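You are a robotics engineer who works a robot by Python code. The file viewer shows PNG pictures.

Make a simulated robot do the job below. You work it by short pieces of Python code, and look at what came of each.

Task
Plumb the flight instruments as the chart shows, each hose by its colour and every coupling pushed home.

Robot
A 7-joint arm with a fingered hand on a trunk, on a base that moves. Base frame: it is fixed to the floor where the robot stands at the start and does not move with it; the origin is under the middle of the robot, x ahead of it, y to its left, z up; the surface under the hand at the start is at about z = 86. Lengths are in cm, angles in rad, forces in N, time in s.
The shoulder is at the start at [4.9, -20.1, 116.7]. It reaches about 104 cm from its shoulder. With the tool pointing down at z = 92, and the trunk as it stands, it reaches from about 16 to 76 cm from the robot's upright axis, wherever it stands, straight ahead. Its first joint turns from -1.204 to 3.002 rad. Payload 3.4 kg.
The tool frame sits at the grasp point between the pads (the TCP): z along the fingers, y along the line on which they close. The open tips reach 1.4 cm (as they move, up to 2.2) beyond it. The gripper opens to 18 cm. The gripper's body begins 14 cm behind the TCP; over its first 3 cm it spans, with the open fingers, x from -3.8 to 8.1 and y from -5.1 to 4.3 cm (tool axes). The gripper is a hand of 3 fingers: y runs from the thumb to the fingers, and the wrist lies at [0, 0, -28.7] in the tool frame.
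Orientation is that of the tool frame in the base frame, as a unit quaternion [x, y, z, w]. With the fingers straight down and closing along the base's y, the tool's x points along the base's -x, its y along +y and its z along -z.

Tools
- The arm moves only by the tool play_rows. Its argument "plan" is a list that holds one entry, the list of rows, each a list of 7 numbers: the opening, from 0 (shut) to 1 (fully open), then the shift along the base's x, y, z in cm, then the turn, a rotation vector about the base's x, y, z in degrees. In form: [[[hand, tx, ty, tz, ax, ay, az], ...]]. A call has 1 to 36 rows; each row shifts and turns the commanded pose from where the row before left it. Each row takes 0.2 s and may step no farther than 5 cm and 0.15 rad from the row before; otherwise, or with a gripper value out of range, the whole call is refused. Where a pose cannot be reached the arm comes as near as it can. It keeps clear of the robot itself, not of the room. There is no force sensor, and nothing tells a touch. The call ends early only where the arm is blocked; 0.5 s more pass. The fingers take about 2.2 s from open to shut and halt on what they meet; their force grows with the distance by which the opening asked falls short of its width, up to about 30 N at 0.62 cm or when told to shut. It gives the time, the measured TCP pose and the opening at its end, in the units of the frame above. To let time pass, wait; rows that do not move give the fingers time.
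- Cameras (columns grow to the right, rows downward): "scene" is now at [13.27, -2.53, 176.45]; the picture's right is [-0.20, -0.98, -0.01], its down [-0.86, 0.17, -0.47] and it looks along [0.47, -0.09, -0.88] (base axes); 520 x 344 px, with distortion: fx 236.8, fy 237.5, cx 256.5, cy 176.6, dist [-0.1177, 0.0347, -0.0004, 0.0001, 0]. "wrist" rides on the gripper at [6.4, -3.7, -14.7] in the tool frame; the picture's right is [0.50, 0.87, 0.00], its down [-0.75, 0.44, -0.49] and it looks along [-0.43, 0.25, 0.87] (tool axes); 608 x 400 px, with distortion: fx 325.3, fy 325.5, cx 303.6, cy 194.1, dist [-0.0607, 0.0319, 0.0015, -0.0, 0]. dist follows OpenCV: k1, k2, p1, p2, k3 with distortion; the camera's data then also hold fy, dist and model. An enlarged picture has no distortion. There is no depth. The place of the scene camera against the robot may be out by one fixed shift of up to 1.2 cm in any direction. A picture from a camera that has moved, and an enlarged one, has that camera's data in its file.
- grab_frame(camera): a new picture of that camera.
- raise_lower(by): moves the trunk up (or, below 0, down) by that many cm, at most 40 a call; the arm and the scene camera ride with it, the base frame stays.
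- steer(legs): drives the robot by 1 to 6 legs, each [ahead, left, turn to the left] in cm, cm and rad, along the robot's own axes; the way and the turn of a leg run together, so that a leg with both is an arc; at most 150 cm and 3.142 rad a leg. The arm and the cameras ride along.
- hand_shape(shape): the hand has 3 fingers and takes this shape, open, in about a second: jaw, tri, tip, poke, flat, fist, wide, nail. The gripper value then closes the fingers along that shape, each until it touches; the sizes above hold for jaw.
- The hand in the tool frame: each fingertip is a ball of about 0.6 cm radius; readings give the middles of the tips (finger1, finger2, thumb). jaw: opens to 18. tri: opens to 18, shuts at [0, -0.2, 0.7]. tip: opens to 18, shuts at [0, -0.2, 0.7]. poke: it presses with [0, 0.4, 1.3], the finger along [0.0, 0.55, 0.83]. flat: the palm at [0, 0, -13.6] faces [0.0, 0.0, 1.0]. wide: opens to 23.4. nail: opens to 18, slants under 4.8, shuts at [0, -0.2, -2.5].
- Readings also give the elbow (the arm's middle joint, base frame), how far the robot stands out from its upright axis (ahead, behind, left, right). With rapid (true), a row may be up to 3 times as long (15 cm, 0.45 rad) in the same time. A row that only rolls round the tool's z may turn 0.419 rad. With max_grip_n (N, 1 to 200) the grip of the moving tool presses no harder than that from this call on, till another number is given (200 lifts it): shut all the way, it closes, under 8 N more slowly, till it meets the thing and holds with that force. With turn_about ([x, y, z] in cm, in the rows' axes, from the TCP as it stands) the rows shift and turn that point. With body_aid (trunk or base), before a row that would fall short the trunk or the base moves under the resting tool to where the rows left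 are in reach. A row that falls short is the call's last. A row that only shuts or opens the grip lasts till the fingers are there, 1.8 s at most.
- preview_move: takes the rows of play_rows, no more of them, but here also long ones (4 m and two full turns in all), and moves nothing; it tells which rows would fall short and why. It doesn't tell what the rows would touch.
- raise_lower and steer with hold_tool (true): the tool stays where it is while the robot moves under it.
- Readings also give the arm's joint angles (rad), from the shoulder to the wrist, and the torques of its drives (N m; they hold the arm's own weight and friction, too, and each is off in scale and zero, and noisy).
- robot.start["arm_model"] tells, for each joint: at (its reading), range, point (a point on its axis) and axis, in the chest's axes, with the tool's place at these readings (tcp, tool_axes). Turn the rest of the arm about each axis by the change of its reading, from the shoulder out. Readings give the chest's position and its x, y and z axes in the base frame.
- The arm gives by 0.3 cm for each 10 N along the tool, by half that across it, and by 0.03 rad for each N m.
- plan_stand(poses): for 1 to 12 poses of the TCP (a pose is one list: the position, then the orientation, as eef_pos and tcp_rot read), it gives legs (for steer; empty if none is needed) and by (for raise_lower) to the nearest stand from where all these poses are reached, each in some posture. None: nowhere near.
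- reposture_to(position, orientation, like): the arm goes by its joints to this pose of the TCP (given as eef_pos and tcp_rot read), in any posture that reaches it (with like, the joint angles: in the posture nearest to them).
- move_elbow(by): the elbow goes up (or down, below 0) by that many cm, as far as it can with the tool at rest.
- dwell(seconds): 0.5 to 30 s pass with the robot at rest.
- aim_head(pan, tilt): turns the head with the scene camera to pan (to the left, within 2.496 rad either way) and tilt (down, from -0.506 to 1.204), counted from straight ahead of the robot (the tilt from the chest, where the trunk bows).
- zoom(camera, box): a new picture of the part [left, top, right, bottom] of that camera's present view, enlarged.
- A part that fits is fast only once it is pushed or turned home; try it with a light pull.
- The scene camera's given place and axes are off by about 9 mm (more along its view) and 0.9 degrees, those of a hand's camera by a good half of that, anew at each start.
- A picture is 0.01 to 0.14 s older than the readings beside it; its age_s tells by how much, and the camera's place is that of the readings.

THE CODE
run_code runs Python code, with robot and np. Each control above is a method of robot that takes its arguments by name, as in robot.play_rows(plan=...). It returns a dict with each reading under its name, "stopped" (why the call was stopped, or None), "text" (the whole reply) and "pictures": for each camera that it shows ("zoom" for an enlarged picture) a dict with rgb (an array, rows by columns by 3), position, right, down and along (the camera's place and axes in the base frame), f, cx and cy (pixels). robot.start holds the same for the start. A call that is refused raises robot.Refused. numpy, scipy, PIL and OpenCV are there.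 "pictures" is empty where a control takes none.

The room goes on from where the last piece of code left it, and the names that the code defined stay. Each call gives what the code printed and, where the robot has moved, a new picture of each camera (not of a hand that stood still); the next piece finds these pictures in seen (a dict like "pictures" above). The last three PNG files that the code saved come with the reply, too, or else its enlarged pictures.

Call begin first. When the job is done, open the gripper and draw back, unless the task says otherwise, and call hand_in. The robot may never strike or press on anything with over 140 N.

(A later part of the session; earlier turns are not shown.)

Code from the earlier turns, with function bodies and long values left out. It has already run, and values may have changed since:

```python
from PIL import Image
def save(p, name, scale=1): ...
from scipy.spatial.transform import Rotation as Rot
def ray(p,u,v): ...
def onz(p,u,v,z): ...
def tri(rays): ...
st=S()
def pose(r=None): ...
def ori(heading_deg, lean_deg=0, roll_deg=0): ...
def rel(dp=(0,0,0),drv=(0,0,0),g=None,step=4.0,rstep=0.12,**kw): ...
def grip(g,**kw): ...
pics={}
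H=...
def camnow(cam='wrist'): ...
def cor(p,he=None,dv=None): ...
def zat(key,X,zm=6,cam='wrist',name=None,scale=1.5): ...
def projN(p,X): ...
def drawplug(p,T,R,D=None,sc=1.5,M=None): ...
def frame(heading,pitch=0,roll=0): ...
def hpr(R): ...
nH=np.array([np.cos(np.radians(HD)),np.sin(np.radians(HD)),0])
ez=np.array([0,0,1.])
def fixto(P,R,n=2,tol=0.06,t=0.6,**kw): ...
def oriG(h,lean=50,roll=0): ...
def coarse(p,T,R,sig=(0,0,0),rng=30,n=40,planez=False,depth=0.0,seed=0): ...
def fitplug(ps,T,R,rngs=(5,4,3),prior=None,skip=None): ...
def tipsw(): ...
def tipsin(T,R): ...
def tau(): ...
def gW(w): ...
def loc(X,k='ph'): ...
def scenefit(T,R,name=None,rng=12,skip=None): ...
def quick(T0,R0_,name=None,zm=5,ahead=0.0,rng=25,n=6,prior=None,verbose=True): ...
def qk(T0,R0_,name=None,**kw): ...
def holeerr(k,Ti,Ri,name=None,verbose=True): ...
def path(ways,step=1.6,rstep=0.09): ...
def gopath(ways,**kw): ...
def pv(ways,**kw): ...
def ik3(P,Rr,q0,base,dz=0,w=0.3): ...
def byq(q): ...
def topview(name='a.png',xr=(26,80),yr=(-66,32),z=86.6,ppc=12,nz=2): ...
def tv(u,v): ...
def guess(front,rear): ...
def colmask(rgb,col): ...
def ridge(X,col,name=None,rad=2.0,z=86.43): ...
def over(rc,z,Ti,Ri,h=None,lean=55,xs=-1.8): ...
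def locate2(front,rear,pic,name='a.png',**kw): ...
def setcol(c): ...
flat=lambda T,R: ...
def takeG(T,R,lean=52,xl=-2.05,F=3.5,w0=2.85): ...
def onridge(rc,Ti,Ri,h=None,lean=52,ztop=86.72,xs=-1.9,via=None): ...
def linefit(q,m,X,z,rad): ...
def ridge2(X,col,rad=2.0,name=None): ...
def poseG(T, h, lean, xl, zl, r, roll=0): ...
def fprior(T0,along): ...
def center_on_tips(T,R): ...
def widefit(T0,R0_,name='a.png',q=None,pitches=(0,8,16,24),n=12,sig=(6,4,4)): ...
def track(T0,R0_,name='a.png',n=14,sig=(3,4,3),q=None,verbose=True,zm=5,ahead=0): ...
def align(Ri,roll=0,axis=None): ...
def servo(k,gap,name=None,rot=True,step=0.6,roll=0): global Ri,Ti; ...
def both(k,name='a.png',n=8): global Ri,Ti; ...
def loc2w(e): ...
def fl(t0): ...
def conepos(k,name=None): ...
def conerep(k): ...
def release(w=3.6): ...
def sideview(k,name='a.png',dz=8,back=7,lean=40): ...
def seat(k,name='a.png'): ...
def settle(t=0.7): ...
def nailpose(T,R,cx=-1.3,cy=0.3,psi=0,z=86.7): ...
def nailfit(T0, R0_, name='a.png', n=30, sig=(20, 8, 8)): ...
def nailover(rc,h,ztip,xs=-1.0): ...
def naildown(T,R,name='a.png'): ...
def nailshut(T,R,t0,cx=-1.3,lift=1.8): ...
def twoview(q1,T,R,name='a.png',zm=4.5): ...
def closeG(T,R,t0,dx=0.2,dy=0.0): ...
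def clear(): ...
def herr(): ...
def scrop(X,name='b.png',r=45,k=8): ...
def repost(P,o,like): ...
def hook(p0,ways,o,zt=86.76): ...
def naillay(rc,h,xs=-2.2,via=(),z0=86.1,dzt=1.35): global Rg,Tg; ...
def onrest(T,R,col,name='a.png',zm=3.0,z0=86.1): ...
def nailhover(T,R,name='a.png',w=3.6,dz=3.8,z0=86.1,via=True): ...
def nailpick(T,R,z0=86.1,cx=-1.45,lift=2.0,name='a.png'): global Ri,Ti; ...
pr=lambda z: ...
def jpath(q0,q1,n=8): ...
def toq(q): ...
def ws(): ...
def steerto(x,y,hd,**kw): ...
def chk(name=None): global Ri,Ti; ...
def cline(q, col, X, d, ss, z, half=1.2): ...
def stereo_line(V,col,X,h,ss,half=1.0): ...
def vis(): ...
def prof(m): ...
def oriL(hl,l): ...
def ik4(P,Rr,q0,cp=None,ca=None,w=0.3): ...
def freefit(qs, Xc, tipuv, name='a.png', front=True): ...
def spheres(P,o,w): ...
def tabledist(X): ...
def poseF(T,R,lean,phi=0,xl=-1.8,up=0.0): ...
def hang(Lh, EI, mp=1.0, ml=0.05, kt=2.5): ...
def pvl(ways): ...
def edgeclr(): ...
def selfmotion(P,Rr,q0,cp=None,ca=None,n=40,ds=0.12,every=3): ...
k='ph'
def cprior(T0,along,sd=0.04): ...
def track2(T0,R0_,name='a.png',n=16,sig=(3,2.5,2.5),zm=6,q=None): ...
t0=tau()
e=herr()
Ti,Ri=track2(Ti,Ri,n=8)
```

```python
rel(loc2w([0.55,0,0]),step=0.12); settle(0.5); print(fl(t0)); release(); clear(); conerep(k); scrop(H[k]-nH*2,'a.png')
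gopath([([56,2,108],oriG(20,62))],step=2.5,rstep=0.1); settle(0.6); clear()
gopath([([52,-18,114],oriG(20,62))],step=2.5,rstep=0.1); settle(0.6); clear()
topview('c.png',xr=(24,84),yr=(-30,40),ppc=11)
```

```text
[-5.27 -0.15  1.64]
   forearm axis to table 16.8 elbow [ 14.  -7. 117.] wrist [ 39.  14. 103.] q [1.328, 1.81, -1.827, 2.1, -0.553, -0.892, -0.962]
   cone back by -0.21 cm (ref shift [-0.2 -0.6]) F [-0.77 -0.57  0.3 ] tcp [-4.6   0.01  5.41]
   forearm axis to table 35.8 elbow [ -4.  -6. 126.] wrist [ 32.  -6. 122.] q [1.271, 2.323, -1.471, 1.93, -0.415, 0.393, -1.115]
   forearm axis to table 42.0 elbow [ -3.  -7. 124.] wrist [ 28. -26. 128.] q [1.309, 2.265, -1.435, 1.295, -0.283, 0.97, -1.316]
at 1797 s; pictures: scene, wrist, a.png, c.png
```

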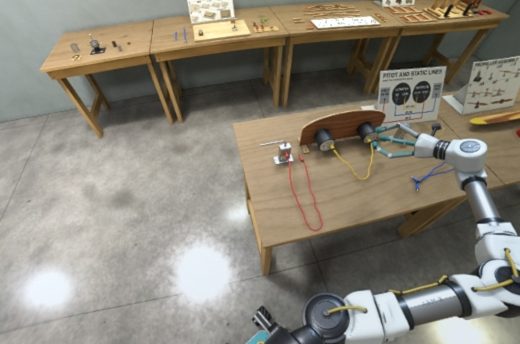

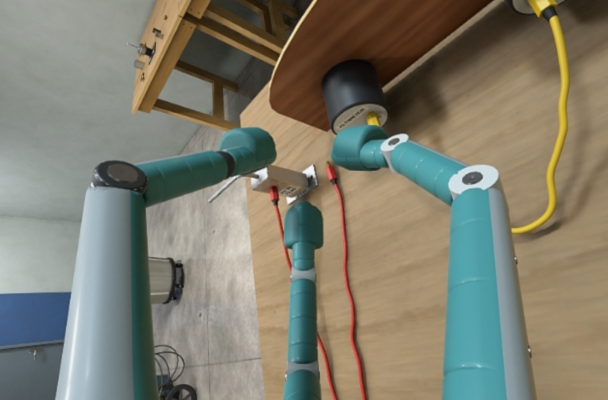

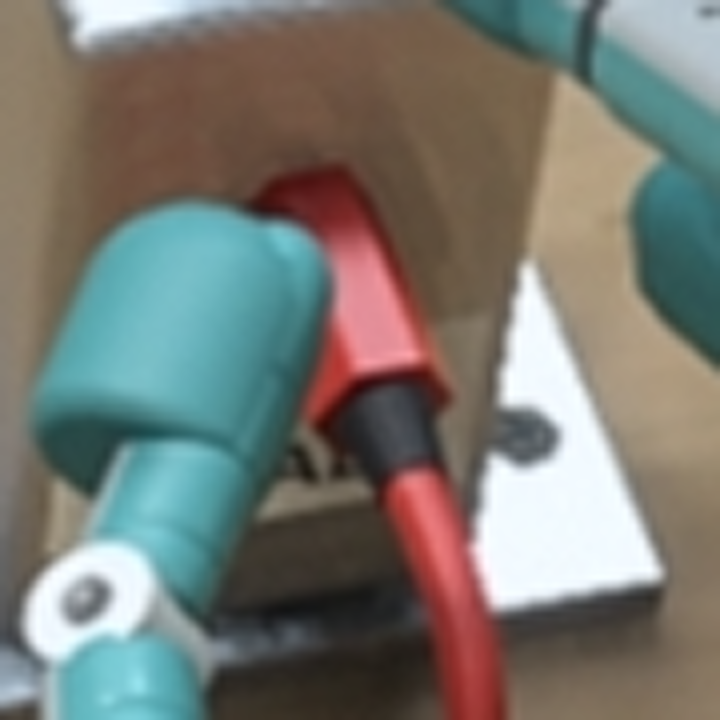

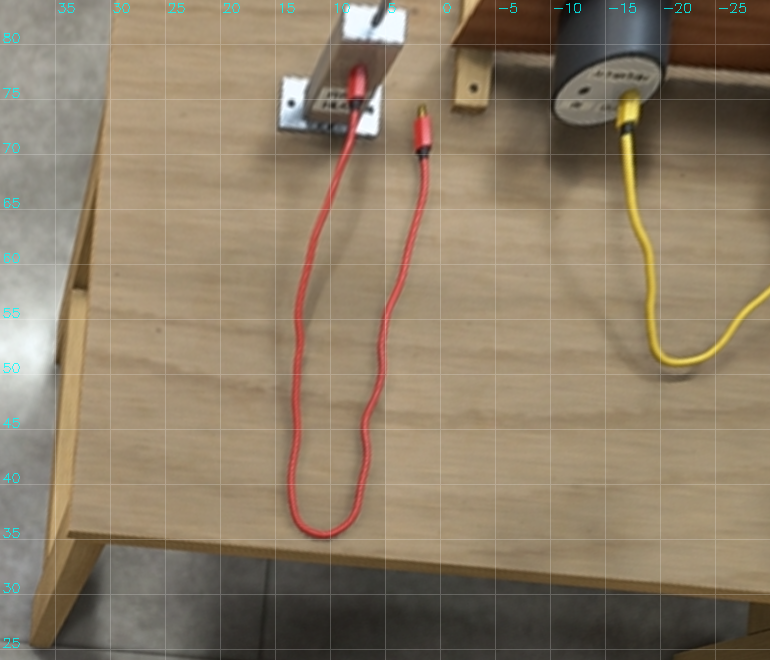

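```python
grip(0.0,max_grip_n=10)
o=ori(30)
Wl=[([50,-4,106],ori(30,25)),([52,8.3,96],o)]
print(pvl(Wl+[([52,8.3,87.5],o),([46,-9,87.5],o)]))
if gopath(Wl,step=3,rstep=0.12):
    settle(0.6); clear(); save(camnow('wrist'),'a.png',1.3)
    print(ridge([52,5.3],'red')); print(ridge([52,13],'red'))
```

```text
every row is in reach
   forearm axis to table 39.0 elbow [ 20.   6. 142.] wrist [ 52.   9. 125.] q [0.024, 2.361, -0.616, 1.649, -0.67, 1.012, 1.005]
ridge [52.    5.22 86.43] heading 179.5 width 0.64
(array([52.  ,  5.22, 86.43]), np.float64(179.52082866898203))
ridge [52.69 14.82 86.43] heading 159.1 width 0.55
(array([52.69, 14.82, 86.43]), np.float64(159.1182526579688))
at 1805 s; pictures: scene, wrist, a.png
```

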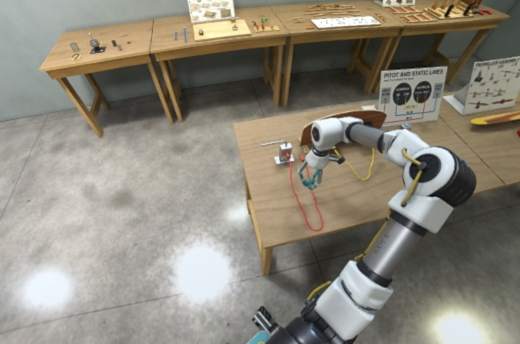

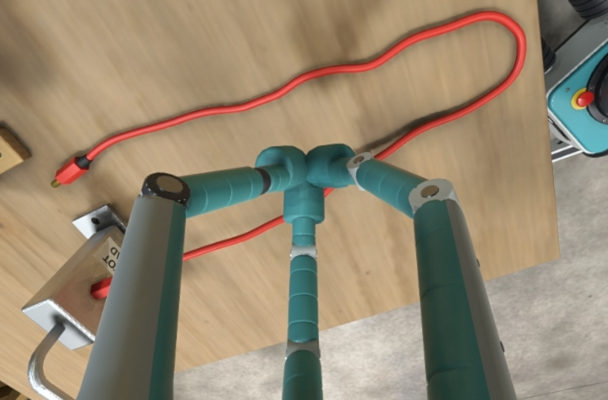

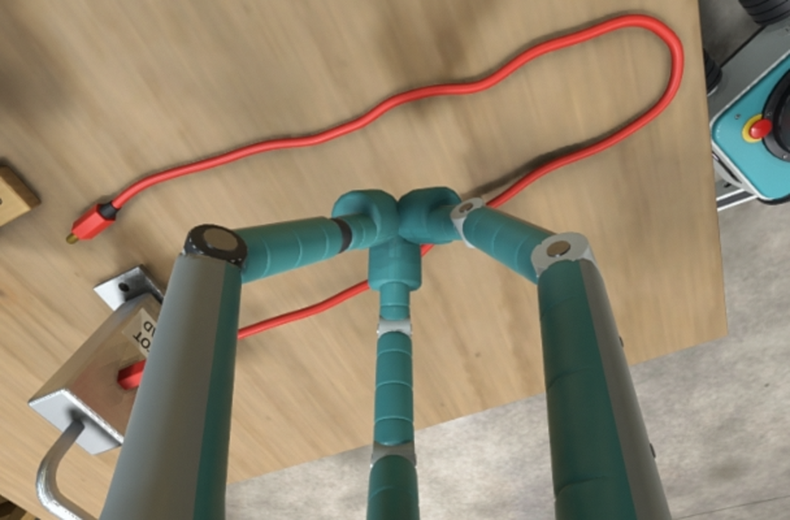

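```python
hook((52,8.7),[(51,2),(47,-7.5)],o)
gopath([([54,-2,98],o)],step=2.5); settle(0.6); clear(); save(camnow('wrist'),'a.png',1.3)
```

```text
[86.73 86.79 86.85] [ 0.42 -0.27  1.13]
[86.77 86.83 86.89]
   forearm axis to table 41.2 elbow [ 20.   3. 139.] wrist [ 54.  -1. 127.] q [0.042, 2.281, -0.714, 1.367, -0.621, 1.154, 0.77]
at 1822 s; pictures: scene, wrist, a.png
```

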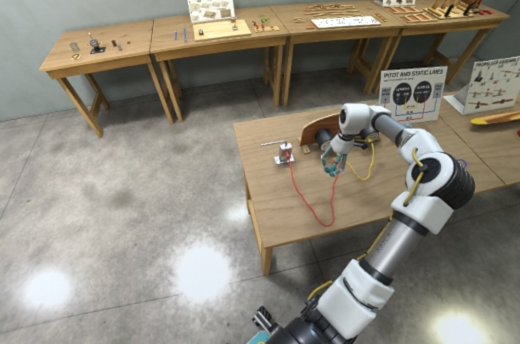

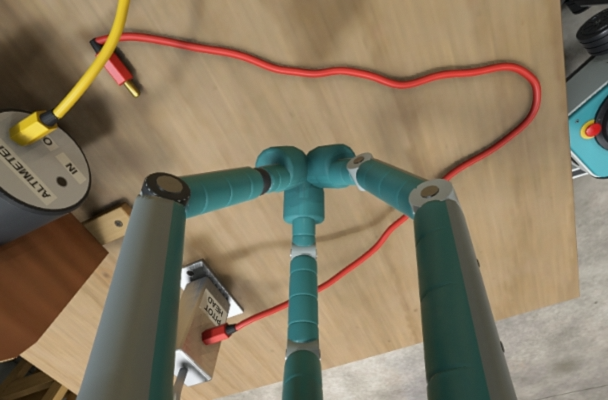

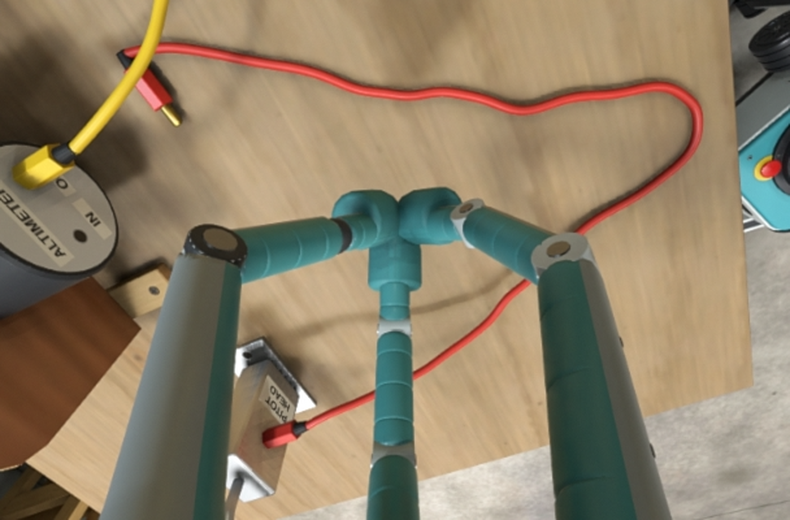

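```python
qw=cor(camnow('wrist'))
for uv in [(95,42),(118,70),(200,46),(300,72),(400,84),(490,67),(538,95),(500,138),(450,176),(390,228)]: print(uv,onz(qw,*uv,86.45).round(1))
c=onz(qw,500,100,86.45); print(c)
print(pvl([([c[0],c[1],90],o),([c[0],c[1],87.5],o),([39,10,87.5],o),([42,23,87.5],o)]))
```

```text
(95, 42) [ 65.  -15.7  86.4]
(118, 70) [ 65.  -13.2  86.4]
(200, 46) [ 58.1 -11.2  86.4]
(300, 72) [52.4 -5.6 86.4]
(400, 84) [45.8 -0.7 86.4]
(490, 67) [38.9  1.7 86.4]
(538, 95) [36.   5.9 86.4]
(500, 138) [39.7  8.1 86.4]
(450, 176) [44.9  9.5 86.4]
(390, 228) [52.1 12.2 86.4]
[38.89  4.71 86.45]
every row is in reach
at 1822 s; pictures: scene, wrist
```

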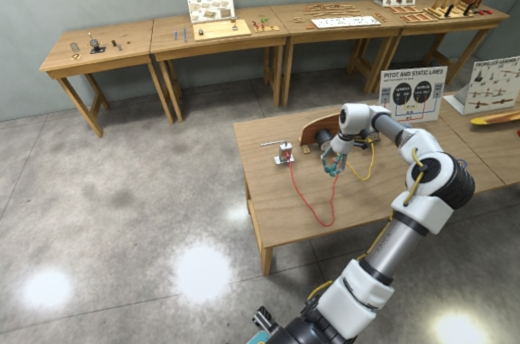

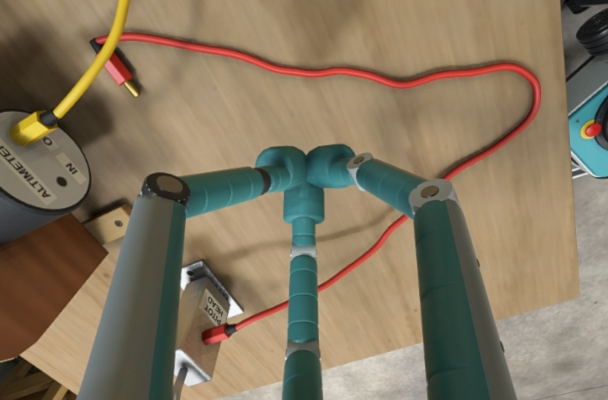

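```python
gopath([([39.8,4.8,95],o)],step=2.5)
hook((39.8,4.8),[(38.6,10),(39.2,17),(42,24)],o)
gopath([([53,6,99],o)],step=2.5); settle(0.6); clear(); save(camnow('wrist'),'a.png',1.3)
```

```text
[86.83 86.89 86.95] [ 0.15  0.15 -1.2 ]
[86.89 86.95 87.01]
   forearm axis to table 42.2 elbow [ 18.   2. 138.] wrist [ 53.   7. 128.] q [0.152, 2.22, -0.522, 1.522, -0.857, 1.23, 1.066]
at 1843 s; pictures: scene, wrist, a.png
```

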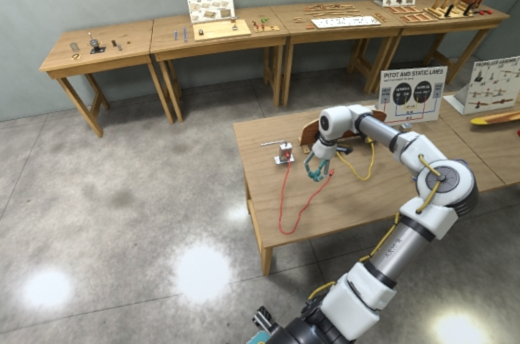

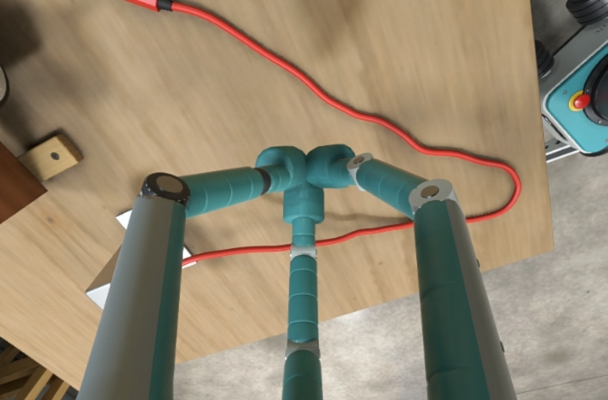

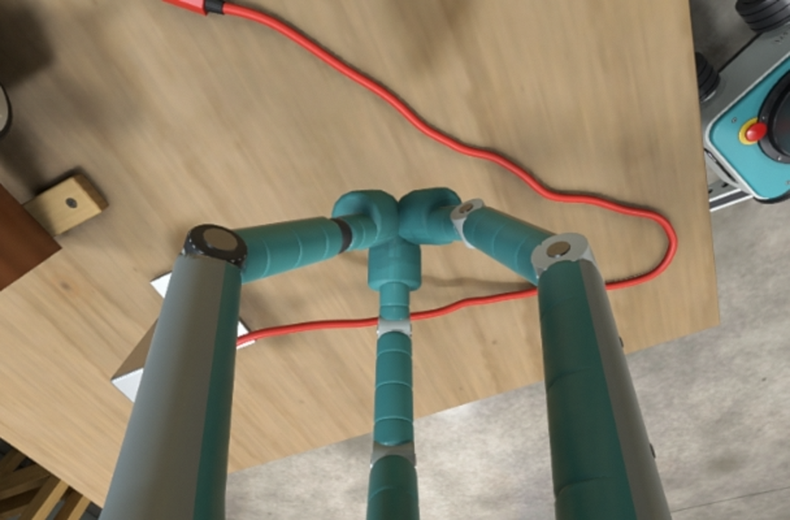

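```python
qw=cor(camnow('wrist'))
for uv in [(140,2),(165,5),(220,22),(280,62),(340,107),(420,148),(519,185),(470,220),(350,236)]: print(uv,onz(qw,*uv,86.45).round(1))
a=onz(qw,230,28,86.45); b=onz(qw,280,62,86.45); d=(a-b)/np.linalg.norm(a-b); n=np.cross(ez,d); p0=a-n*2.6; p1=a+n*7.0; print(p0,p1)
gopath([([p0[0],p0[1],95],o)],step=2.5)
hook(p0[:2],[p1[:2]],o)
gopath([([56,3,97],o)],step=2.5); settle(0.6); clear(); save(camnow('wrist'),'a.png',1.3)
```

```text
(140, 2) [59.8 -7.9 86.4]
(165, 5) [58.3 -6.8 86.4]
(220, 22) [55.3 -3.7 86.4]
(280, 62) [52.8  1.2 86.4]
(340, 107) [50.2  7.  86.4]
(420, 148) [45.4 14.1 86.4]
(519, 185) [37.9 22.8 86.4]
(470, 220) [43.4 24.5 86.4]
(350, 236) [55.5 20.1 86.4]
[52.56 -4.09 86.45] [61.14  0.22 86.45]
[86.77 86.83 86.89] [-0.1   0.07  0.04]
[86.77 86.83 86.89]
   forearm axis to table 40.0 elbow [ 21.   0. 134.] wrist [ 56.   4. 126.] q [0.066, 2.089, -0.405, 1.354, -0.953, 1.306, 1.042]
at 1859 s; pictures: scene, wrist, a.png
```

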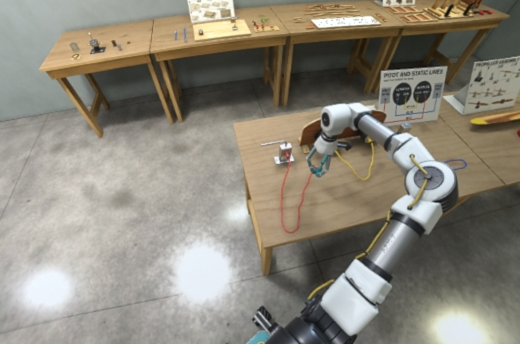

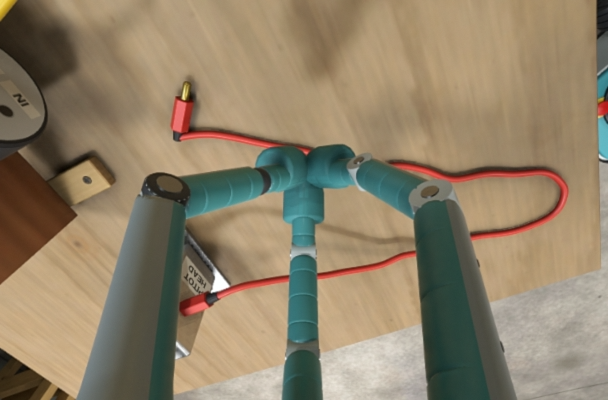

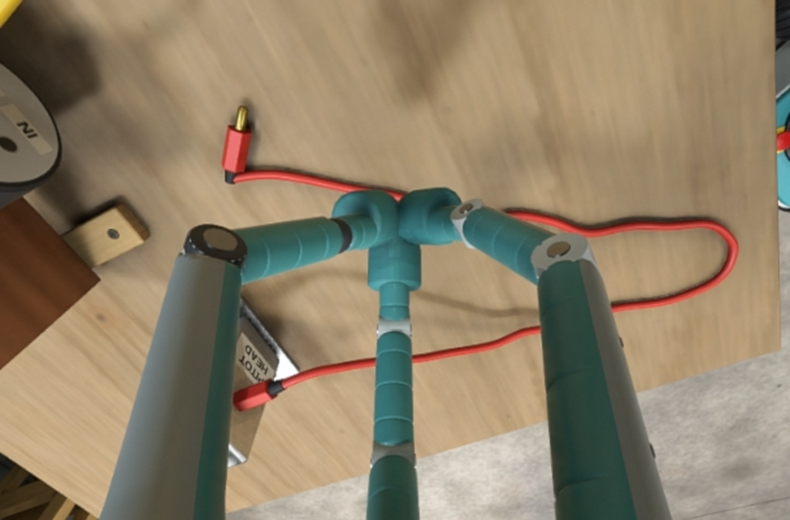

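```python
_np=nailpose
def nailpose(T,R,cx=-1.3,cy=0.3,psi=None,z=86.7): return _np(T,R,cx,cy,st.psi if psi is None else psi,z)
st.psi=120
qw=cor(camnow('wrist'))
T,R=guess(onz(qw,185,99,86.75),onz(qw,180,131,86.75)); print(T,hpr(R))
rel([0,0,3],step=3)
T,R=nailhover(T,R,via=False); clear()
```

```text
[63.4  -3.46 86.75] [-138.52   -0.      0.  ]
plug [63.43 -3.45 86.76] [-139.68    0.52   -2.69] sc 4.28 95 med 0.51 inl 0.67 sd [0.01 0.   0.01] [0.23 0.21 0.08]
   forearm axis to table 31.5 elbow [ 30.   4. 128.] wrist [ 64.  -2. 118.] q [-0.565, 2.068, -0.185, 0.92, -0.656, 1.194, 1.578]
at 1867 s; pictures: scene, wrist, a.png
```

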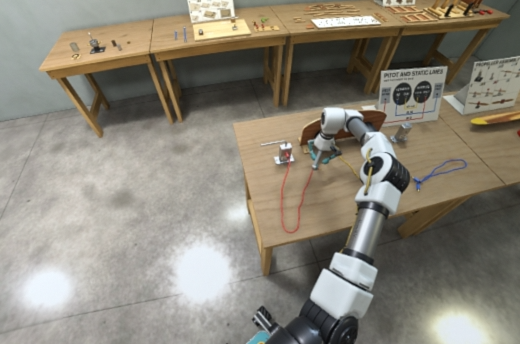

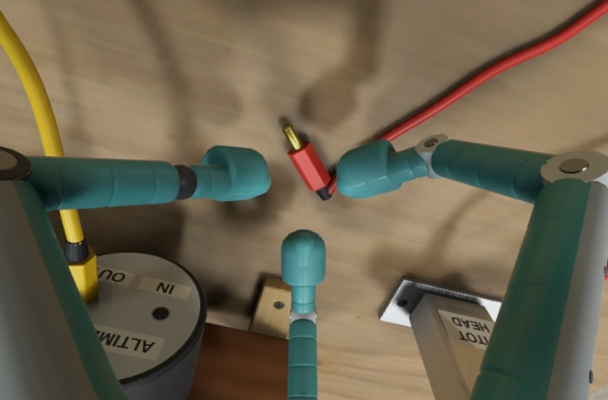

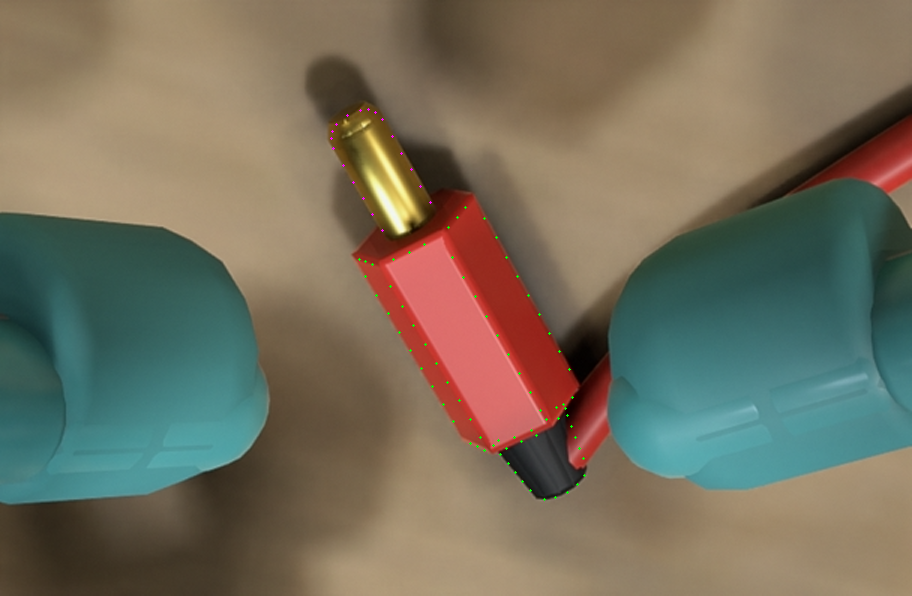

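```python
st.psi=125
print(pvl([([64,-2,84.3],ori(-15)),([62,4,90],ori(0)),([58,16,90],ori(25)),([57,27,87],ori(45)),([58,35,85],ori(60))]))
nailpick(T,R,lift=1.5)
```

```text
every row is in reach
plug [63.47 -3.38 86.76] [-139.67    0.17   -2.31] sc 4.12 94 med 0.62 inl 0.68 sd [0.01 0.   0.01] [0.21 0.2  0.07]
centre [-1.26  0.66  0.49] [0.06 0.08 0.22]
[86.76 86.94 86.76] [ 0.14 -0.51  2.98] [[-1.44, -1.86, -0.07], [-3.8, 1.57, 0.25], [0.34, 1.94, 0.07]]
1.76 [[-1.52, -1.15, -0.14], [-2.86, 1.0, -0.04], [-0.49, 1.21, 0.0]]
w 1.74 Ti [ 1.79 -1.39 -2.9 ] world [62.99 -3.44 88.49] [-144.2    0.    -4.1] sc 3.34 n 70 inl 0.63 tips [[-1.92, -0.96, -0.5], [-3.39, 1.13, -0.23], [-1.18, 1.41, -0.21]]
at 1883 s; pictures: scene, wrist, a.png
```

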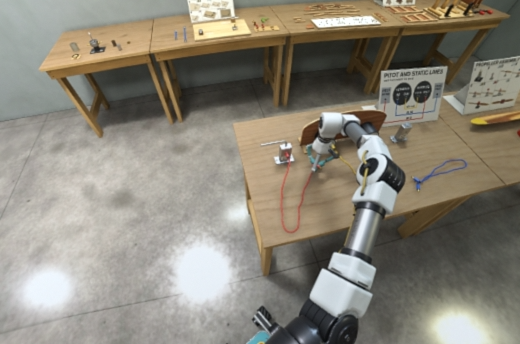

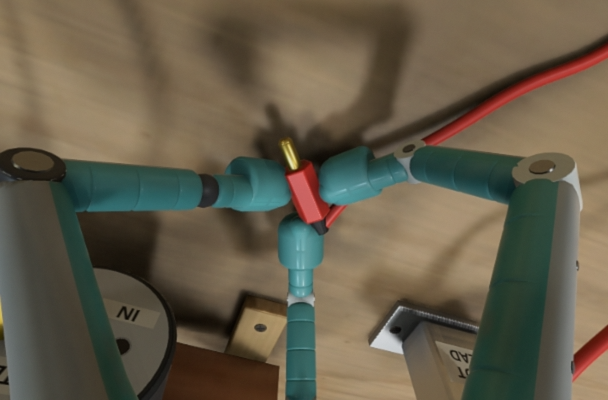

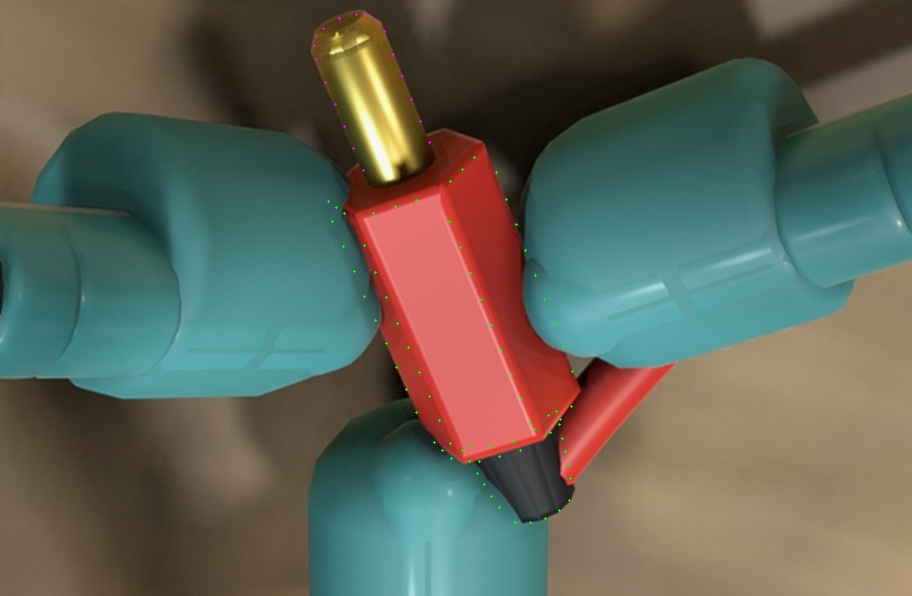

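```python
Wl=[([62,1,91],ori(-5)),([60,10,97.5],ori(15)),([59,19,97],ori(35)),([58,28,90],ori(55))]
gopath(Wl,step=1.7,rstep=0.07); settle(0.5); ws(); clear()
topview('c.png',xr=(24,80),yr=(-10,45),ppc=10)
```

```text
w 1.64 [[1.33, 0.72, -2.46], [-1.23, 0.51, -2.58], [0.01, -1.22, -2.62]] [57.74 28.11 90.11] [-0.487, 2.281, 0.105, 1.595, -0.916, 1.044, 1.096] [31.29, 10.04, 135.53]
   forearm axis to table 33.1 elbow [ 31.  10. 135.] wrist [ 57.  29. 119.] q [-0.487, 2.281, 0.105, 1.595, -0.916, 1.044, 1.096]
at 1889 s; pictures: scene, wrist, c.png
```

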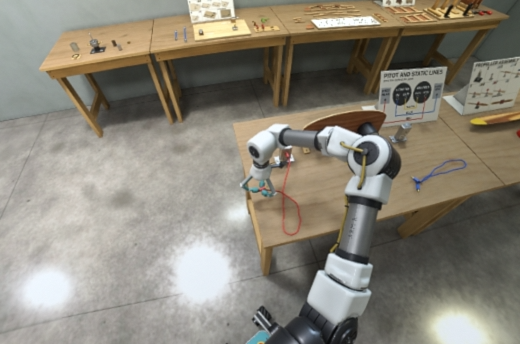

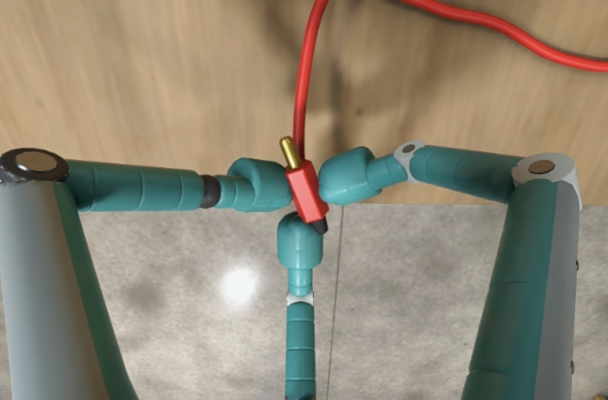

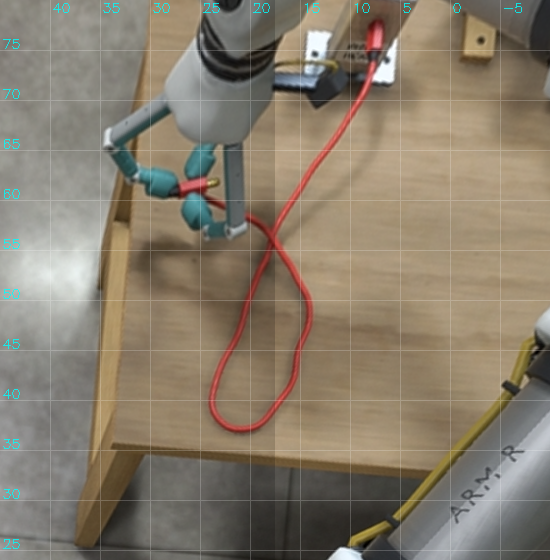

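```python
Xc=Ti-Ri[:,0]*3.6; o=ori(5); P=np.array([56.5,37.2,87.0])-o.apply(Xc); print(P)
gopath([([57,33,87],ori(30)),(P,o)],step=1.0,rstep=0.06); settle(0.8); ws()
topview('c.png',xr=(24,80),yr=(-10,45),ppc=10)
```

```text
[56.11 35.78 84.11]
w 1.64 [[1.33, 0.72, -2.46], [-1.23, 0.51, -2.58], [0.01, -1.22, -2.62]] [56.3  35.76 84.03] [-0.703, 2.375, 0.258, 1.63, -0.956, 0.93, 2.157] [35.21, 14.9, 133.48]
at 1894 s; pictures: scene, wrist, c.png
```

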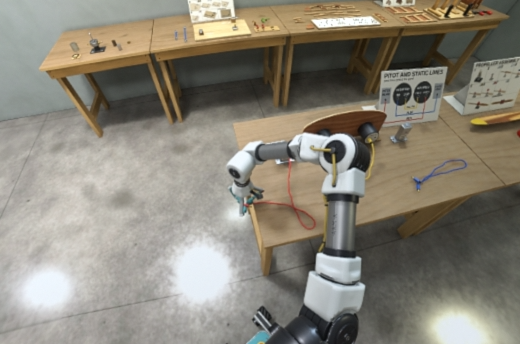

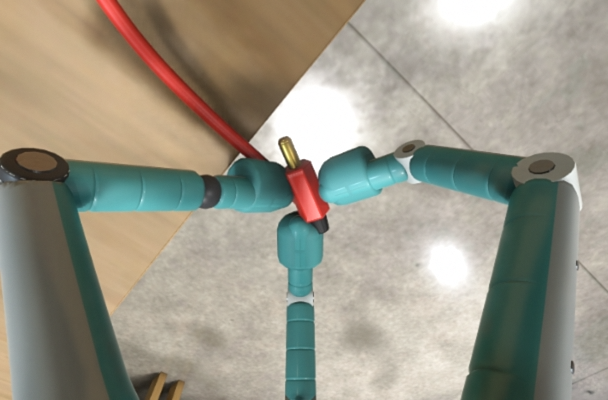

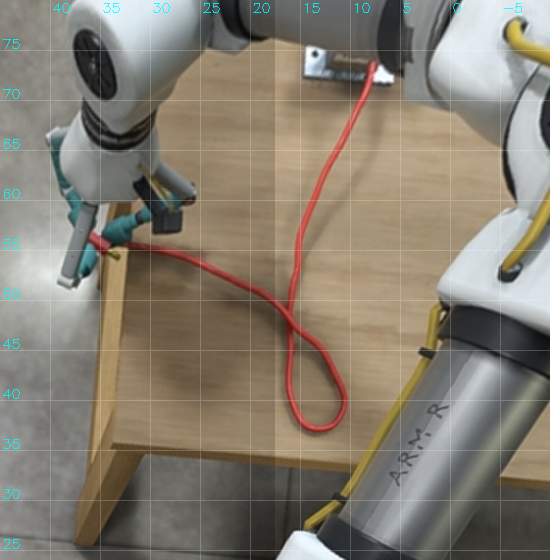

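```python
w=st.last['grip_width']; ims=[]
for dw in (0.5,2.0):
    rel(g=gW(w+dw)); settle(1.0); q=cor(zat('g',tipsw().mean(0),2.0)); ims.append(q['rgb'])
rel([0,0,4],step=0.8); settle(2.0); q1=cor(zat('g',[56.5,36.5,83],2.5)); ims.append(q1['rgb'])
Image.fromarray(np.vstack([np.hstack(ims[:2]),np.hstack([ims[2],ims[2]*0])])).save('a.png'); ws()
topview('c.png',xr=(24,80),yr=(-10,45),ppc=10)
```

```text
w 3.5 [[2.08, 1.25, -2.41], [-2.1, 1.27, -2.37], [-0.02, -2.45, -2.42]] [56.36 35.73 88.27] [-0.62, 2.365, 0.267, 1.639, -0.944, 1.012, 2.152] [34.04, 13.75, 134.85]
at 1903 s; pictures: scene, wrist, a.png, c.png
```

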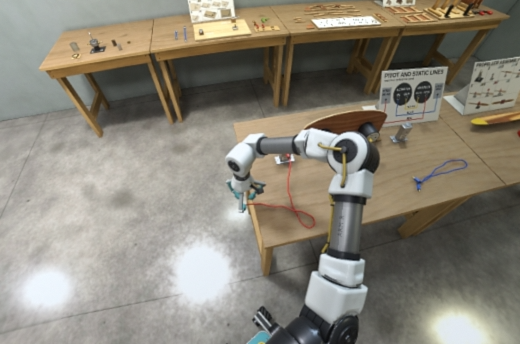

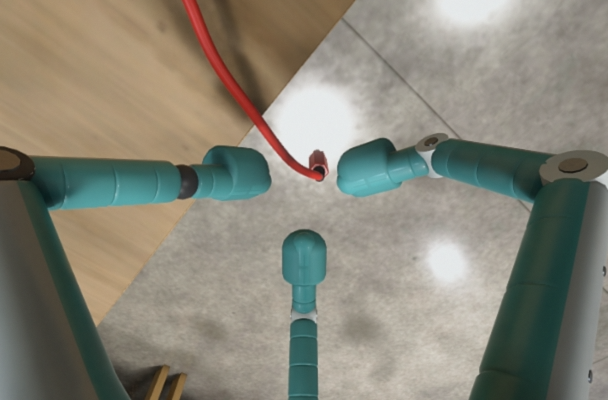

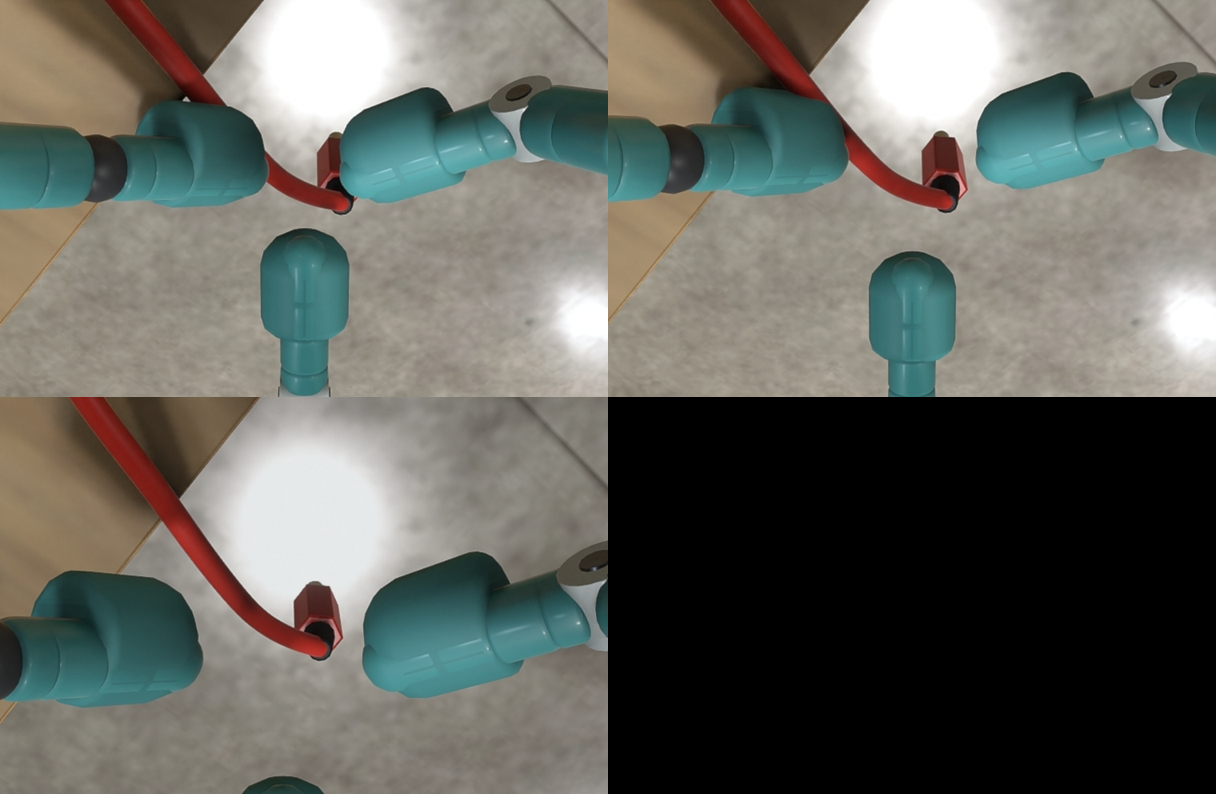

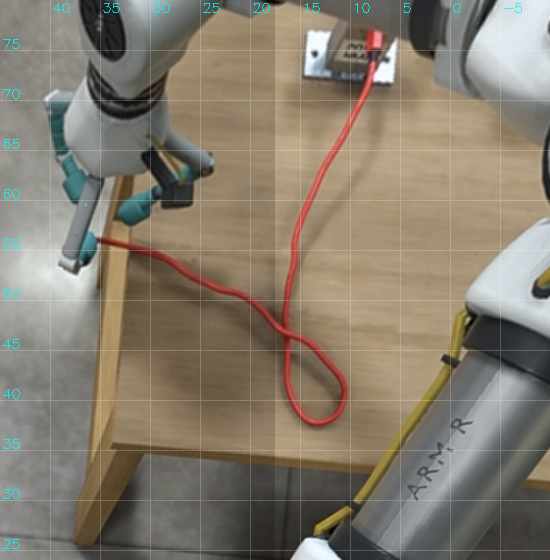

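```python
q1=cor(zat('g',[56,36.8,82.5],6)); save(q1,'a.png',1.5)
rel([0,0,5],step=2.5); st.last=robot.hand_shape(shape='jaw'); st.g=1.0; grip(gW(3.0),max_grip_n=20)
og=oriG(80,0)
Wl=[([56,36.8,90],og)]
print(pvl(Wl+[([56,36.8,82],og),([56,37,92],og),([58,28,97],oriG(60,35)),([60,10,100],oriG(30,65)),([60,-10,99],oriG(5,80))]))
gopath(Wl,step=2.5,rstep=0.12); settle(1.0); clear()
q2=cor(zat('g',[56,36.8,82.5],6)); save(q2,'b.png',1.5)
```

```text
every row is in reach
   forearm axis to table 33.0 elbow [ 35.  10. 129.] wrist [ 56.  37. 119.] q [-0.768, 2.187, 0.651, 1.614, -1.185, 1.262, -0.585]
at 1914 s; pictures: scene, wrist, a.png, b.png
```

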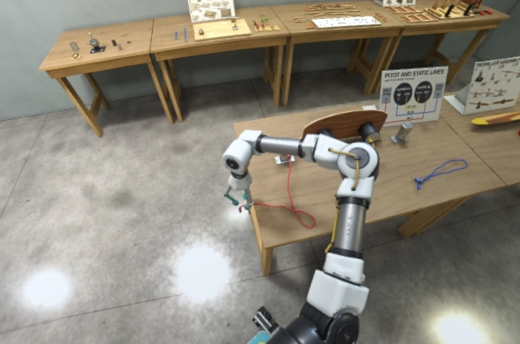

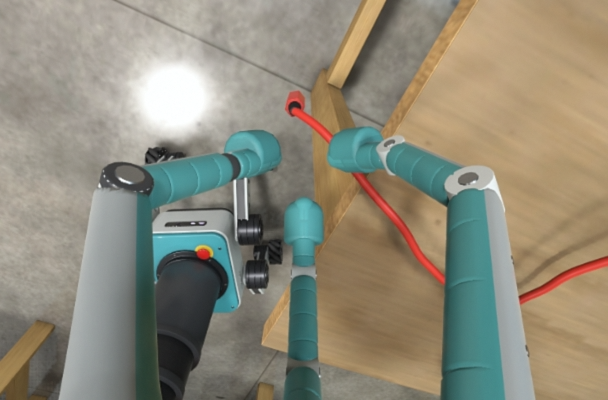

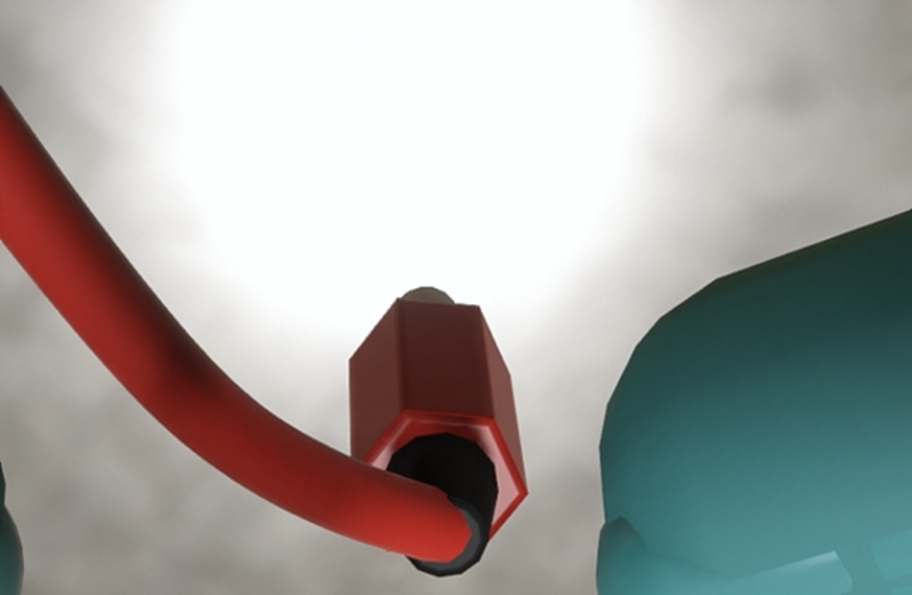

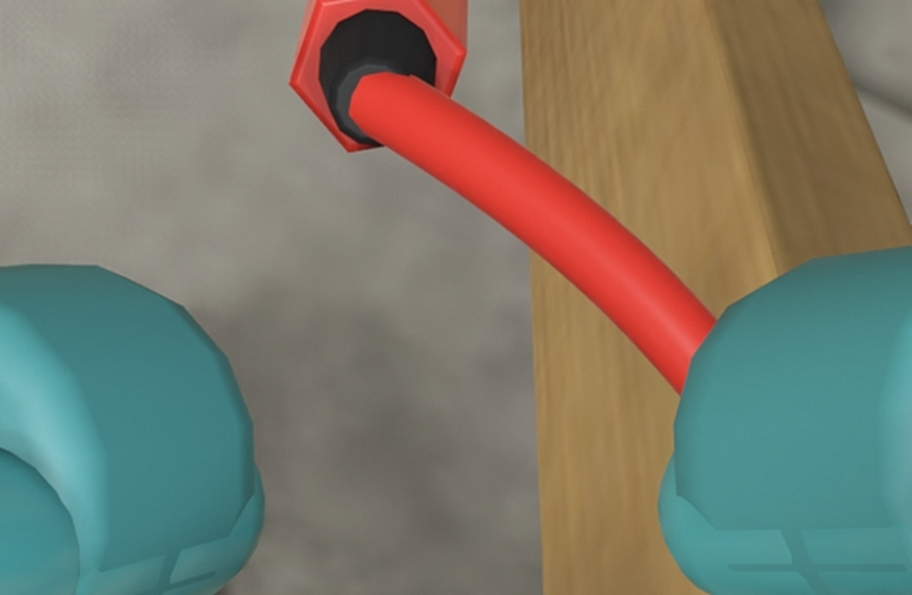

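```python
X,e=tri([ray(q1,440/1.5,530/1.5),ray(q2,378/1.5,105/1.5)]); print(X,e)
settle(3.0)
q3=cor(zat('g',X-ez*1.5,5)); save(q3,'a.png',1.5); print(projN(q3,X)*1.5)
scrop(X,'b.png',r=120,k=3); qs=cor(pics['s']); print((projN(qs,X)[0]))
topview('c.png',xr=(24,80),yr=(-10,45),ppc=10)
```

```text
[57.48 37.88 82.91] [0.10009311838183621, 0.10009311838184329]
[[449.76 340.4 ]]
[261.83 171.23]
at 1917 s; pictures: scene, wrist, a.png, b.png, c.png
```

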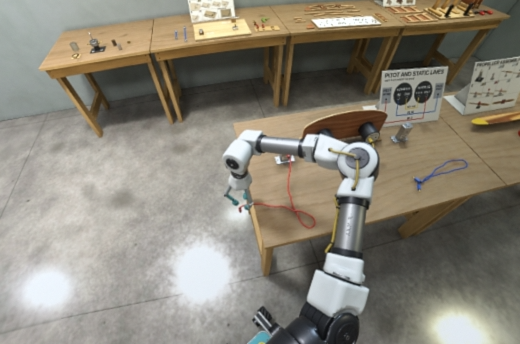

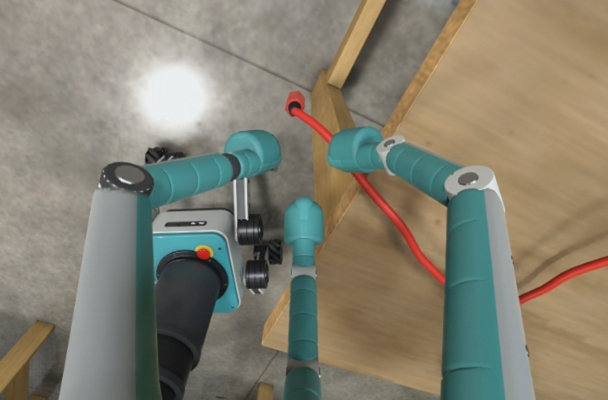

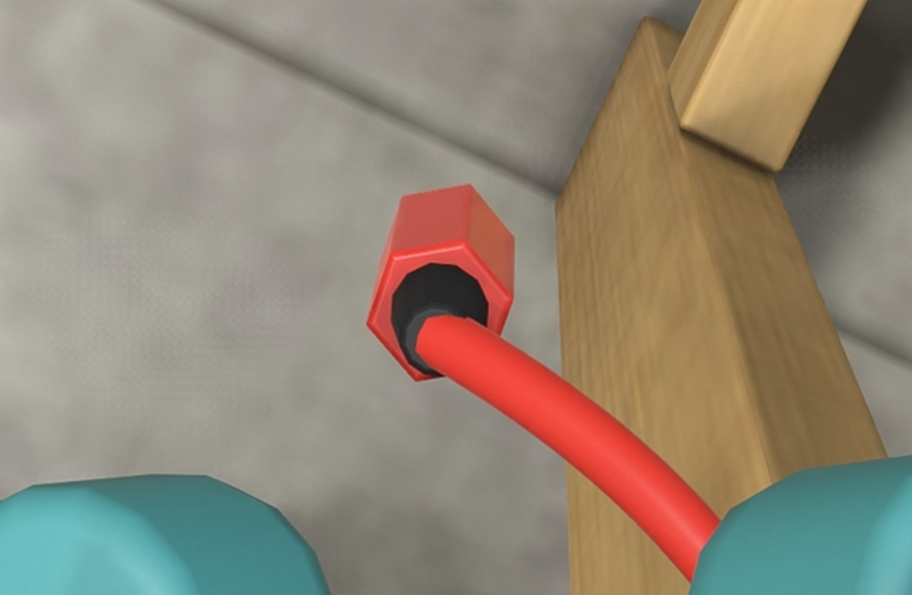

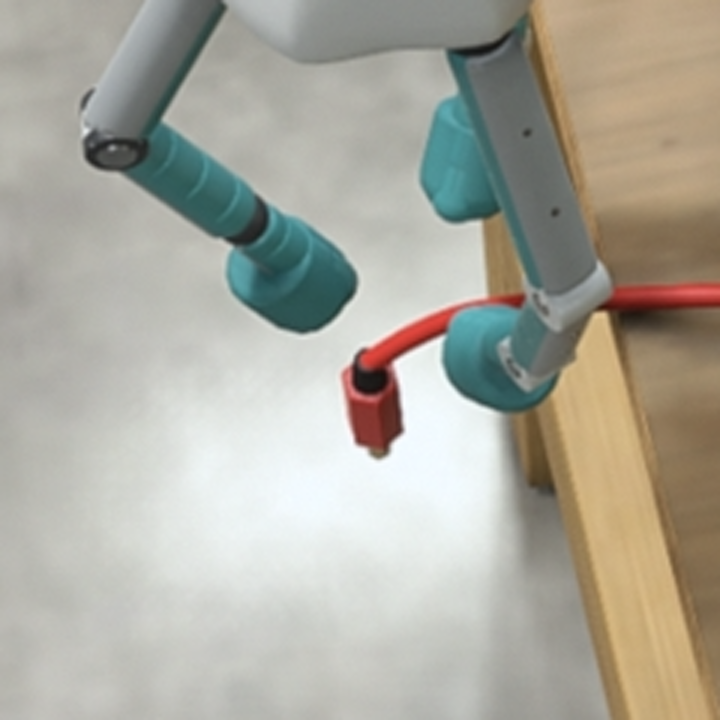

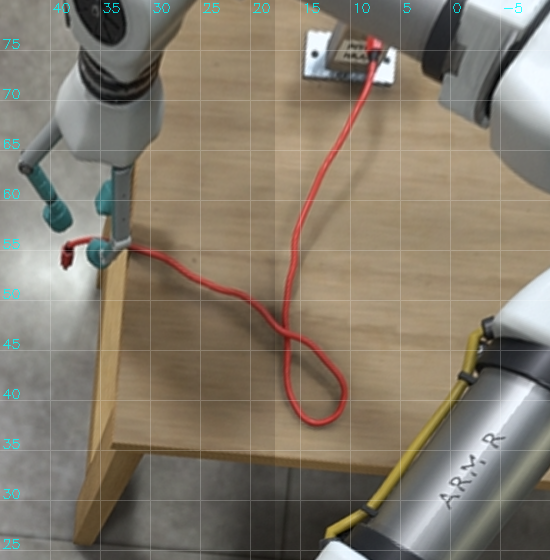

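```python
def hangfit(qs,X,h,name='a.png'):
    best=None
    for ro in range(0,60,8):
        R=frame(h,-90,ro); T=X+R[:,0]*3.6; sc,T,R=coarse(qs[0],T,R,(2,1,1),14,n=4)
        if best is None or sc>best[0]: best=(sc,T,R)
    T,R,_,info=fitplug(qs,best[1],best[2],prior=lambda T_,R_: np.r_[R_[:2,0]/0.02,(T_[2]-X[2]+3.6)/0.15]); print('plug',T,R[:,0],'sc %.2f'%best[0],info['n'],'inl %.2f'%info['inl'])
    if name: Image.fromarray(drawplug(qs[0],T,R)).save(name)
    return T,R
T,R=hangfit([q3],X,72)
Fp=frame(72,-90); o=Rot.from_matrix(Fp)*oriG(0,82); P=T+ez*1.7-o.apply([0,0,0.72])
S=spheres(P,o,3.0); print(P,(tabledist(S)-S[:,3]).min())
fixto(P+ez*4.0,o,2,step=1.5); q4=cor(zat('g',X-ez*1.5,5))
T,R=hangfit([q4,q3],T+ez*3.6,72,'b.png'); print(tipsin(T,Fp))
```

```text
plug [57.4  38.   79.17] [ 0. -0. -1.] sc 3.03 60 inl 0.80
[57.43 38.09 81.59] 2.696739347209668
plug [57.51 37.79 79.32] [ 0. -0. -1.] sc 3.68 133 inl 0.49
[[-5.7, -1.88, -0.95], [-5.76, 1.91, -0.87], [-5.26, 0.03, 2.28]]
at 1921 s; pictures: scene, wrist, a.png, b.png
```

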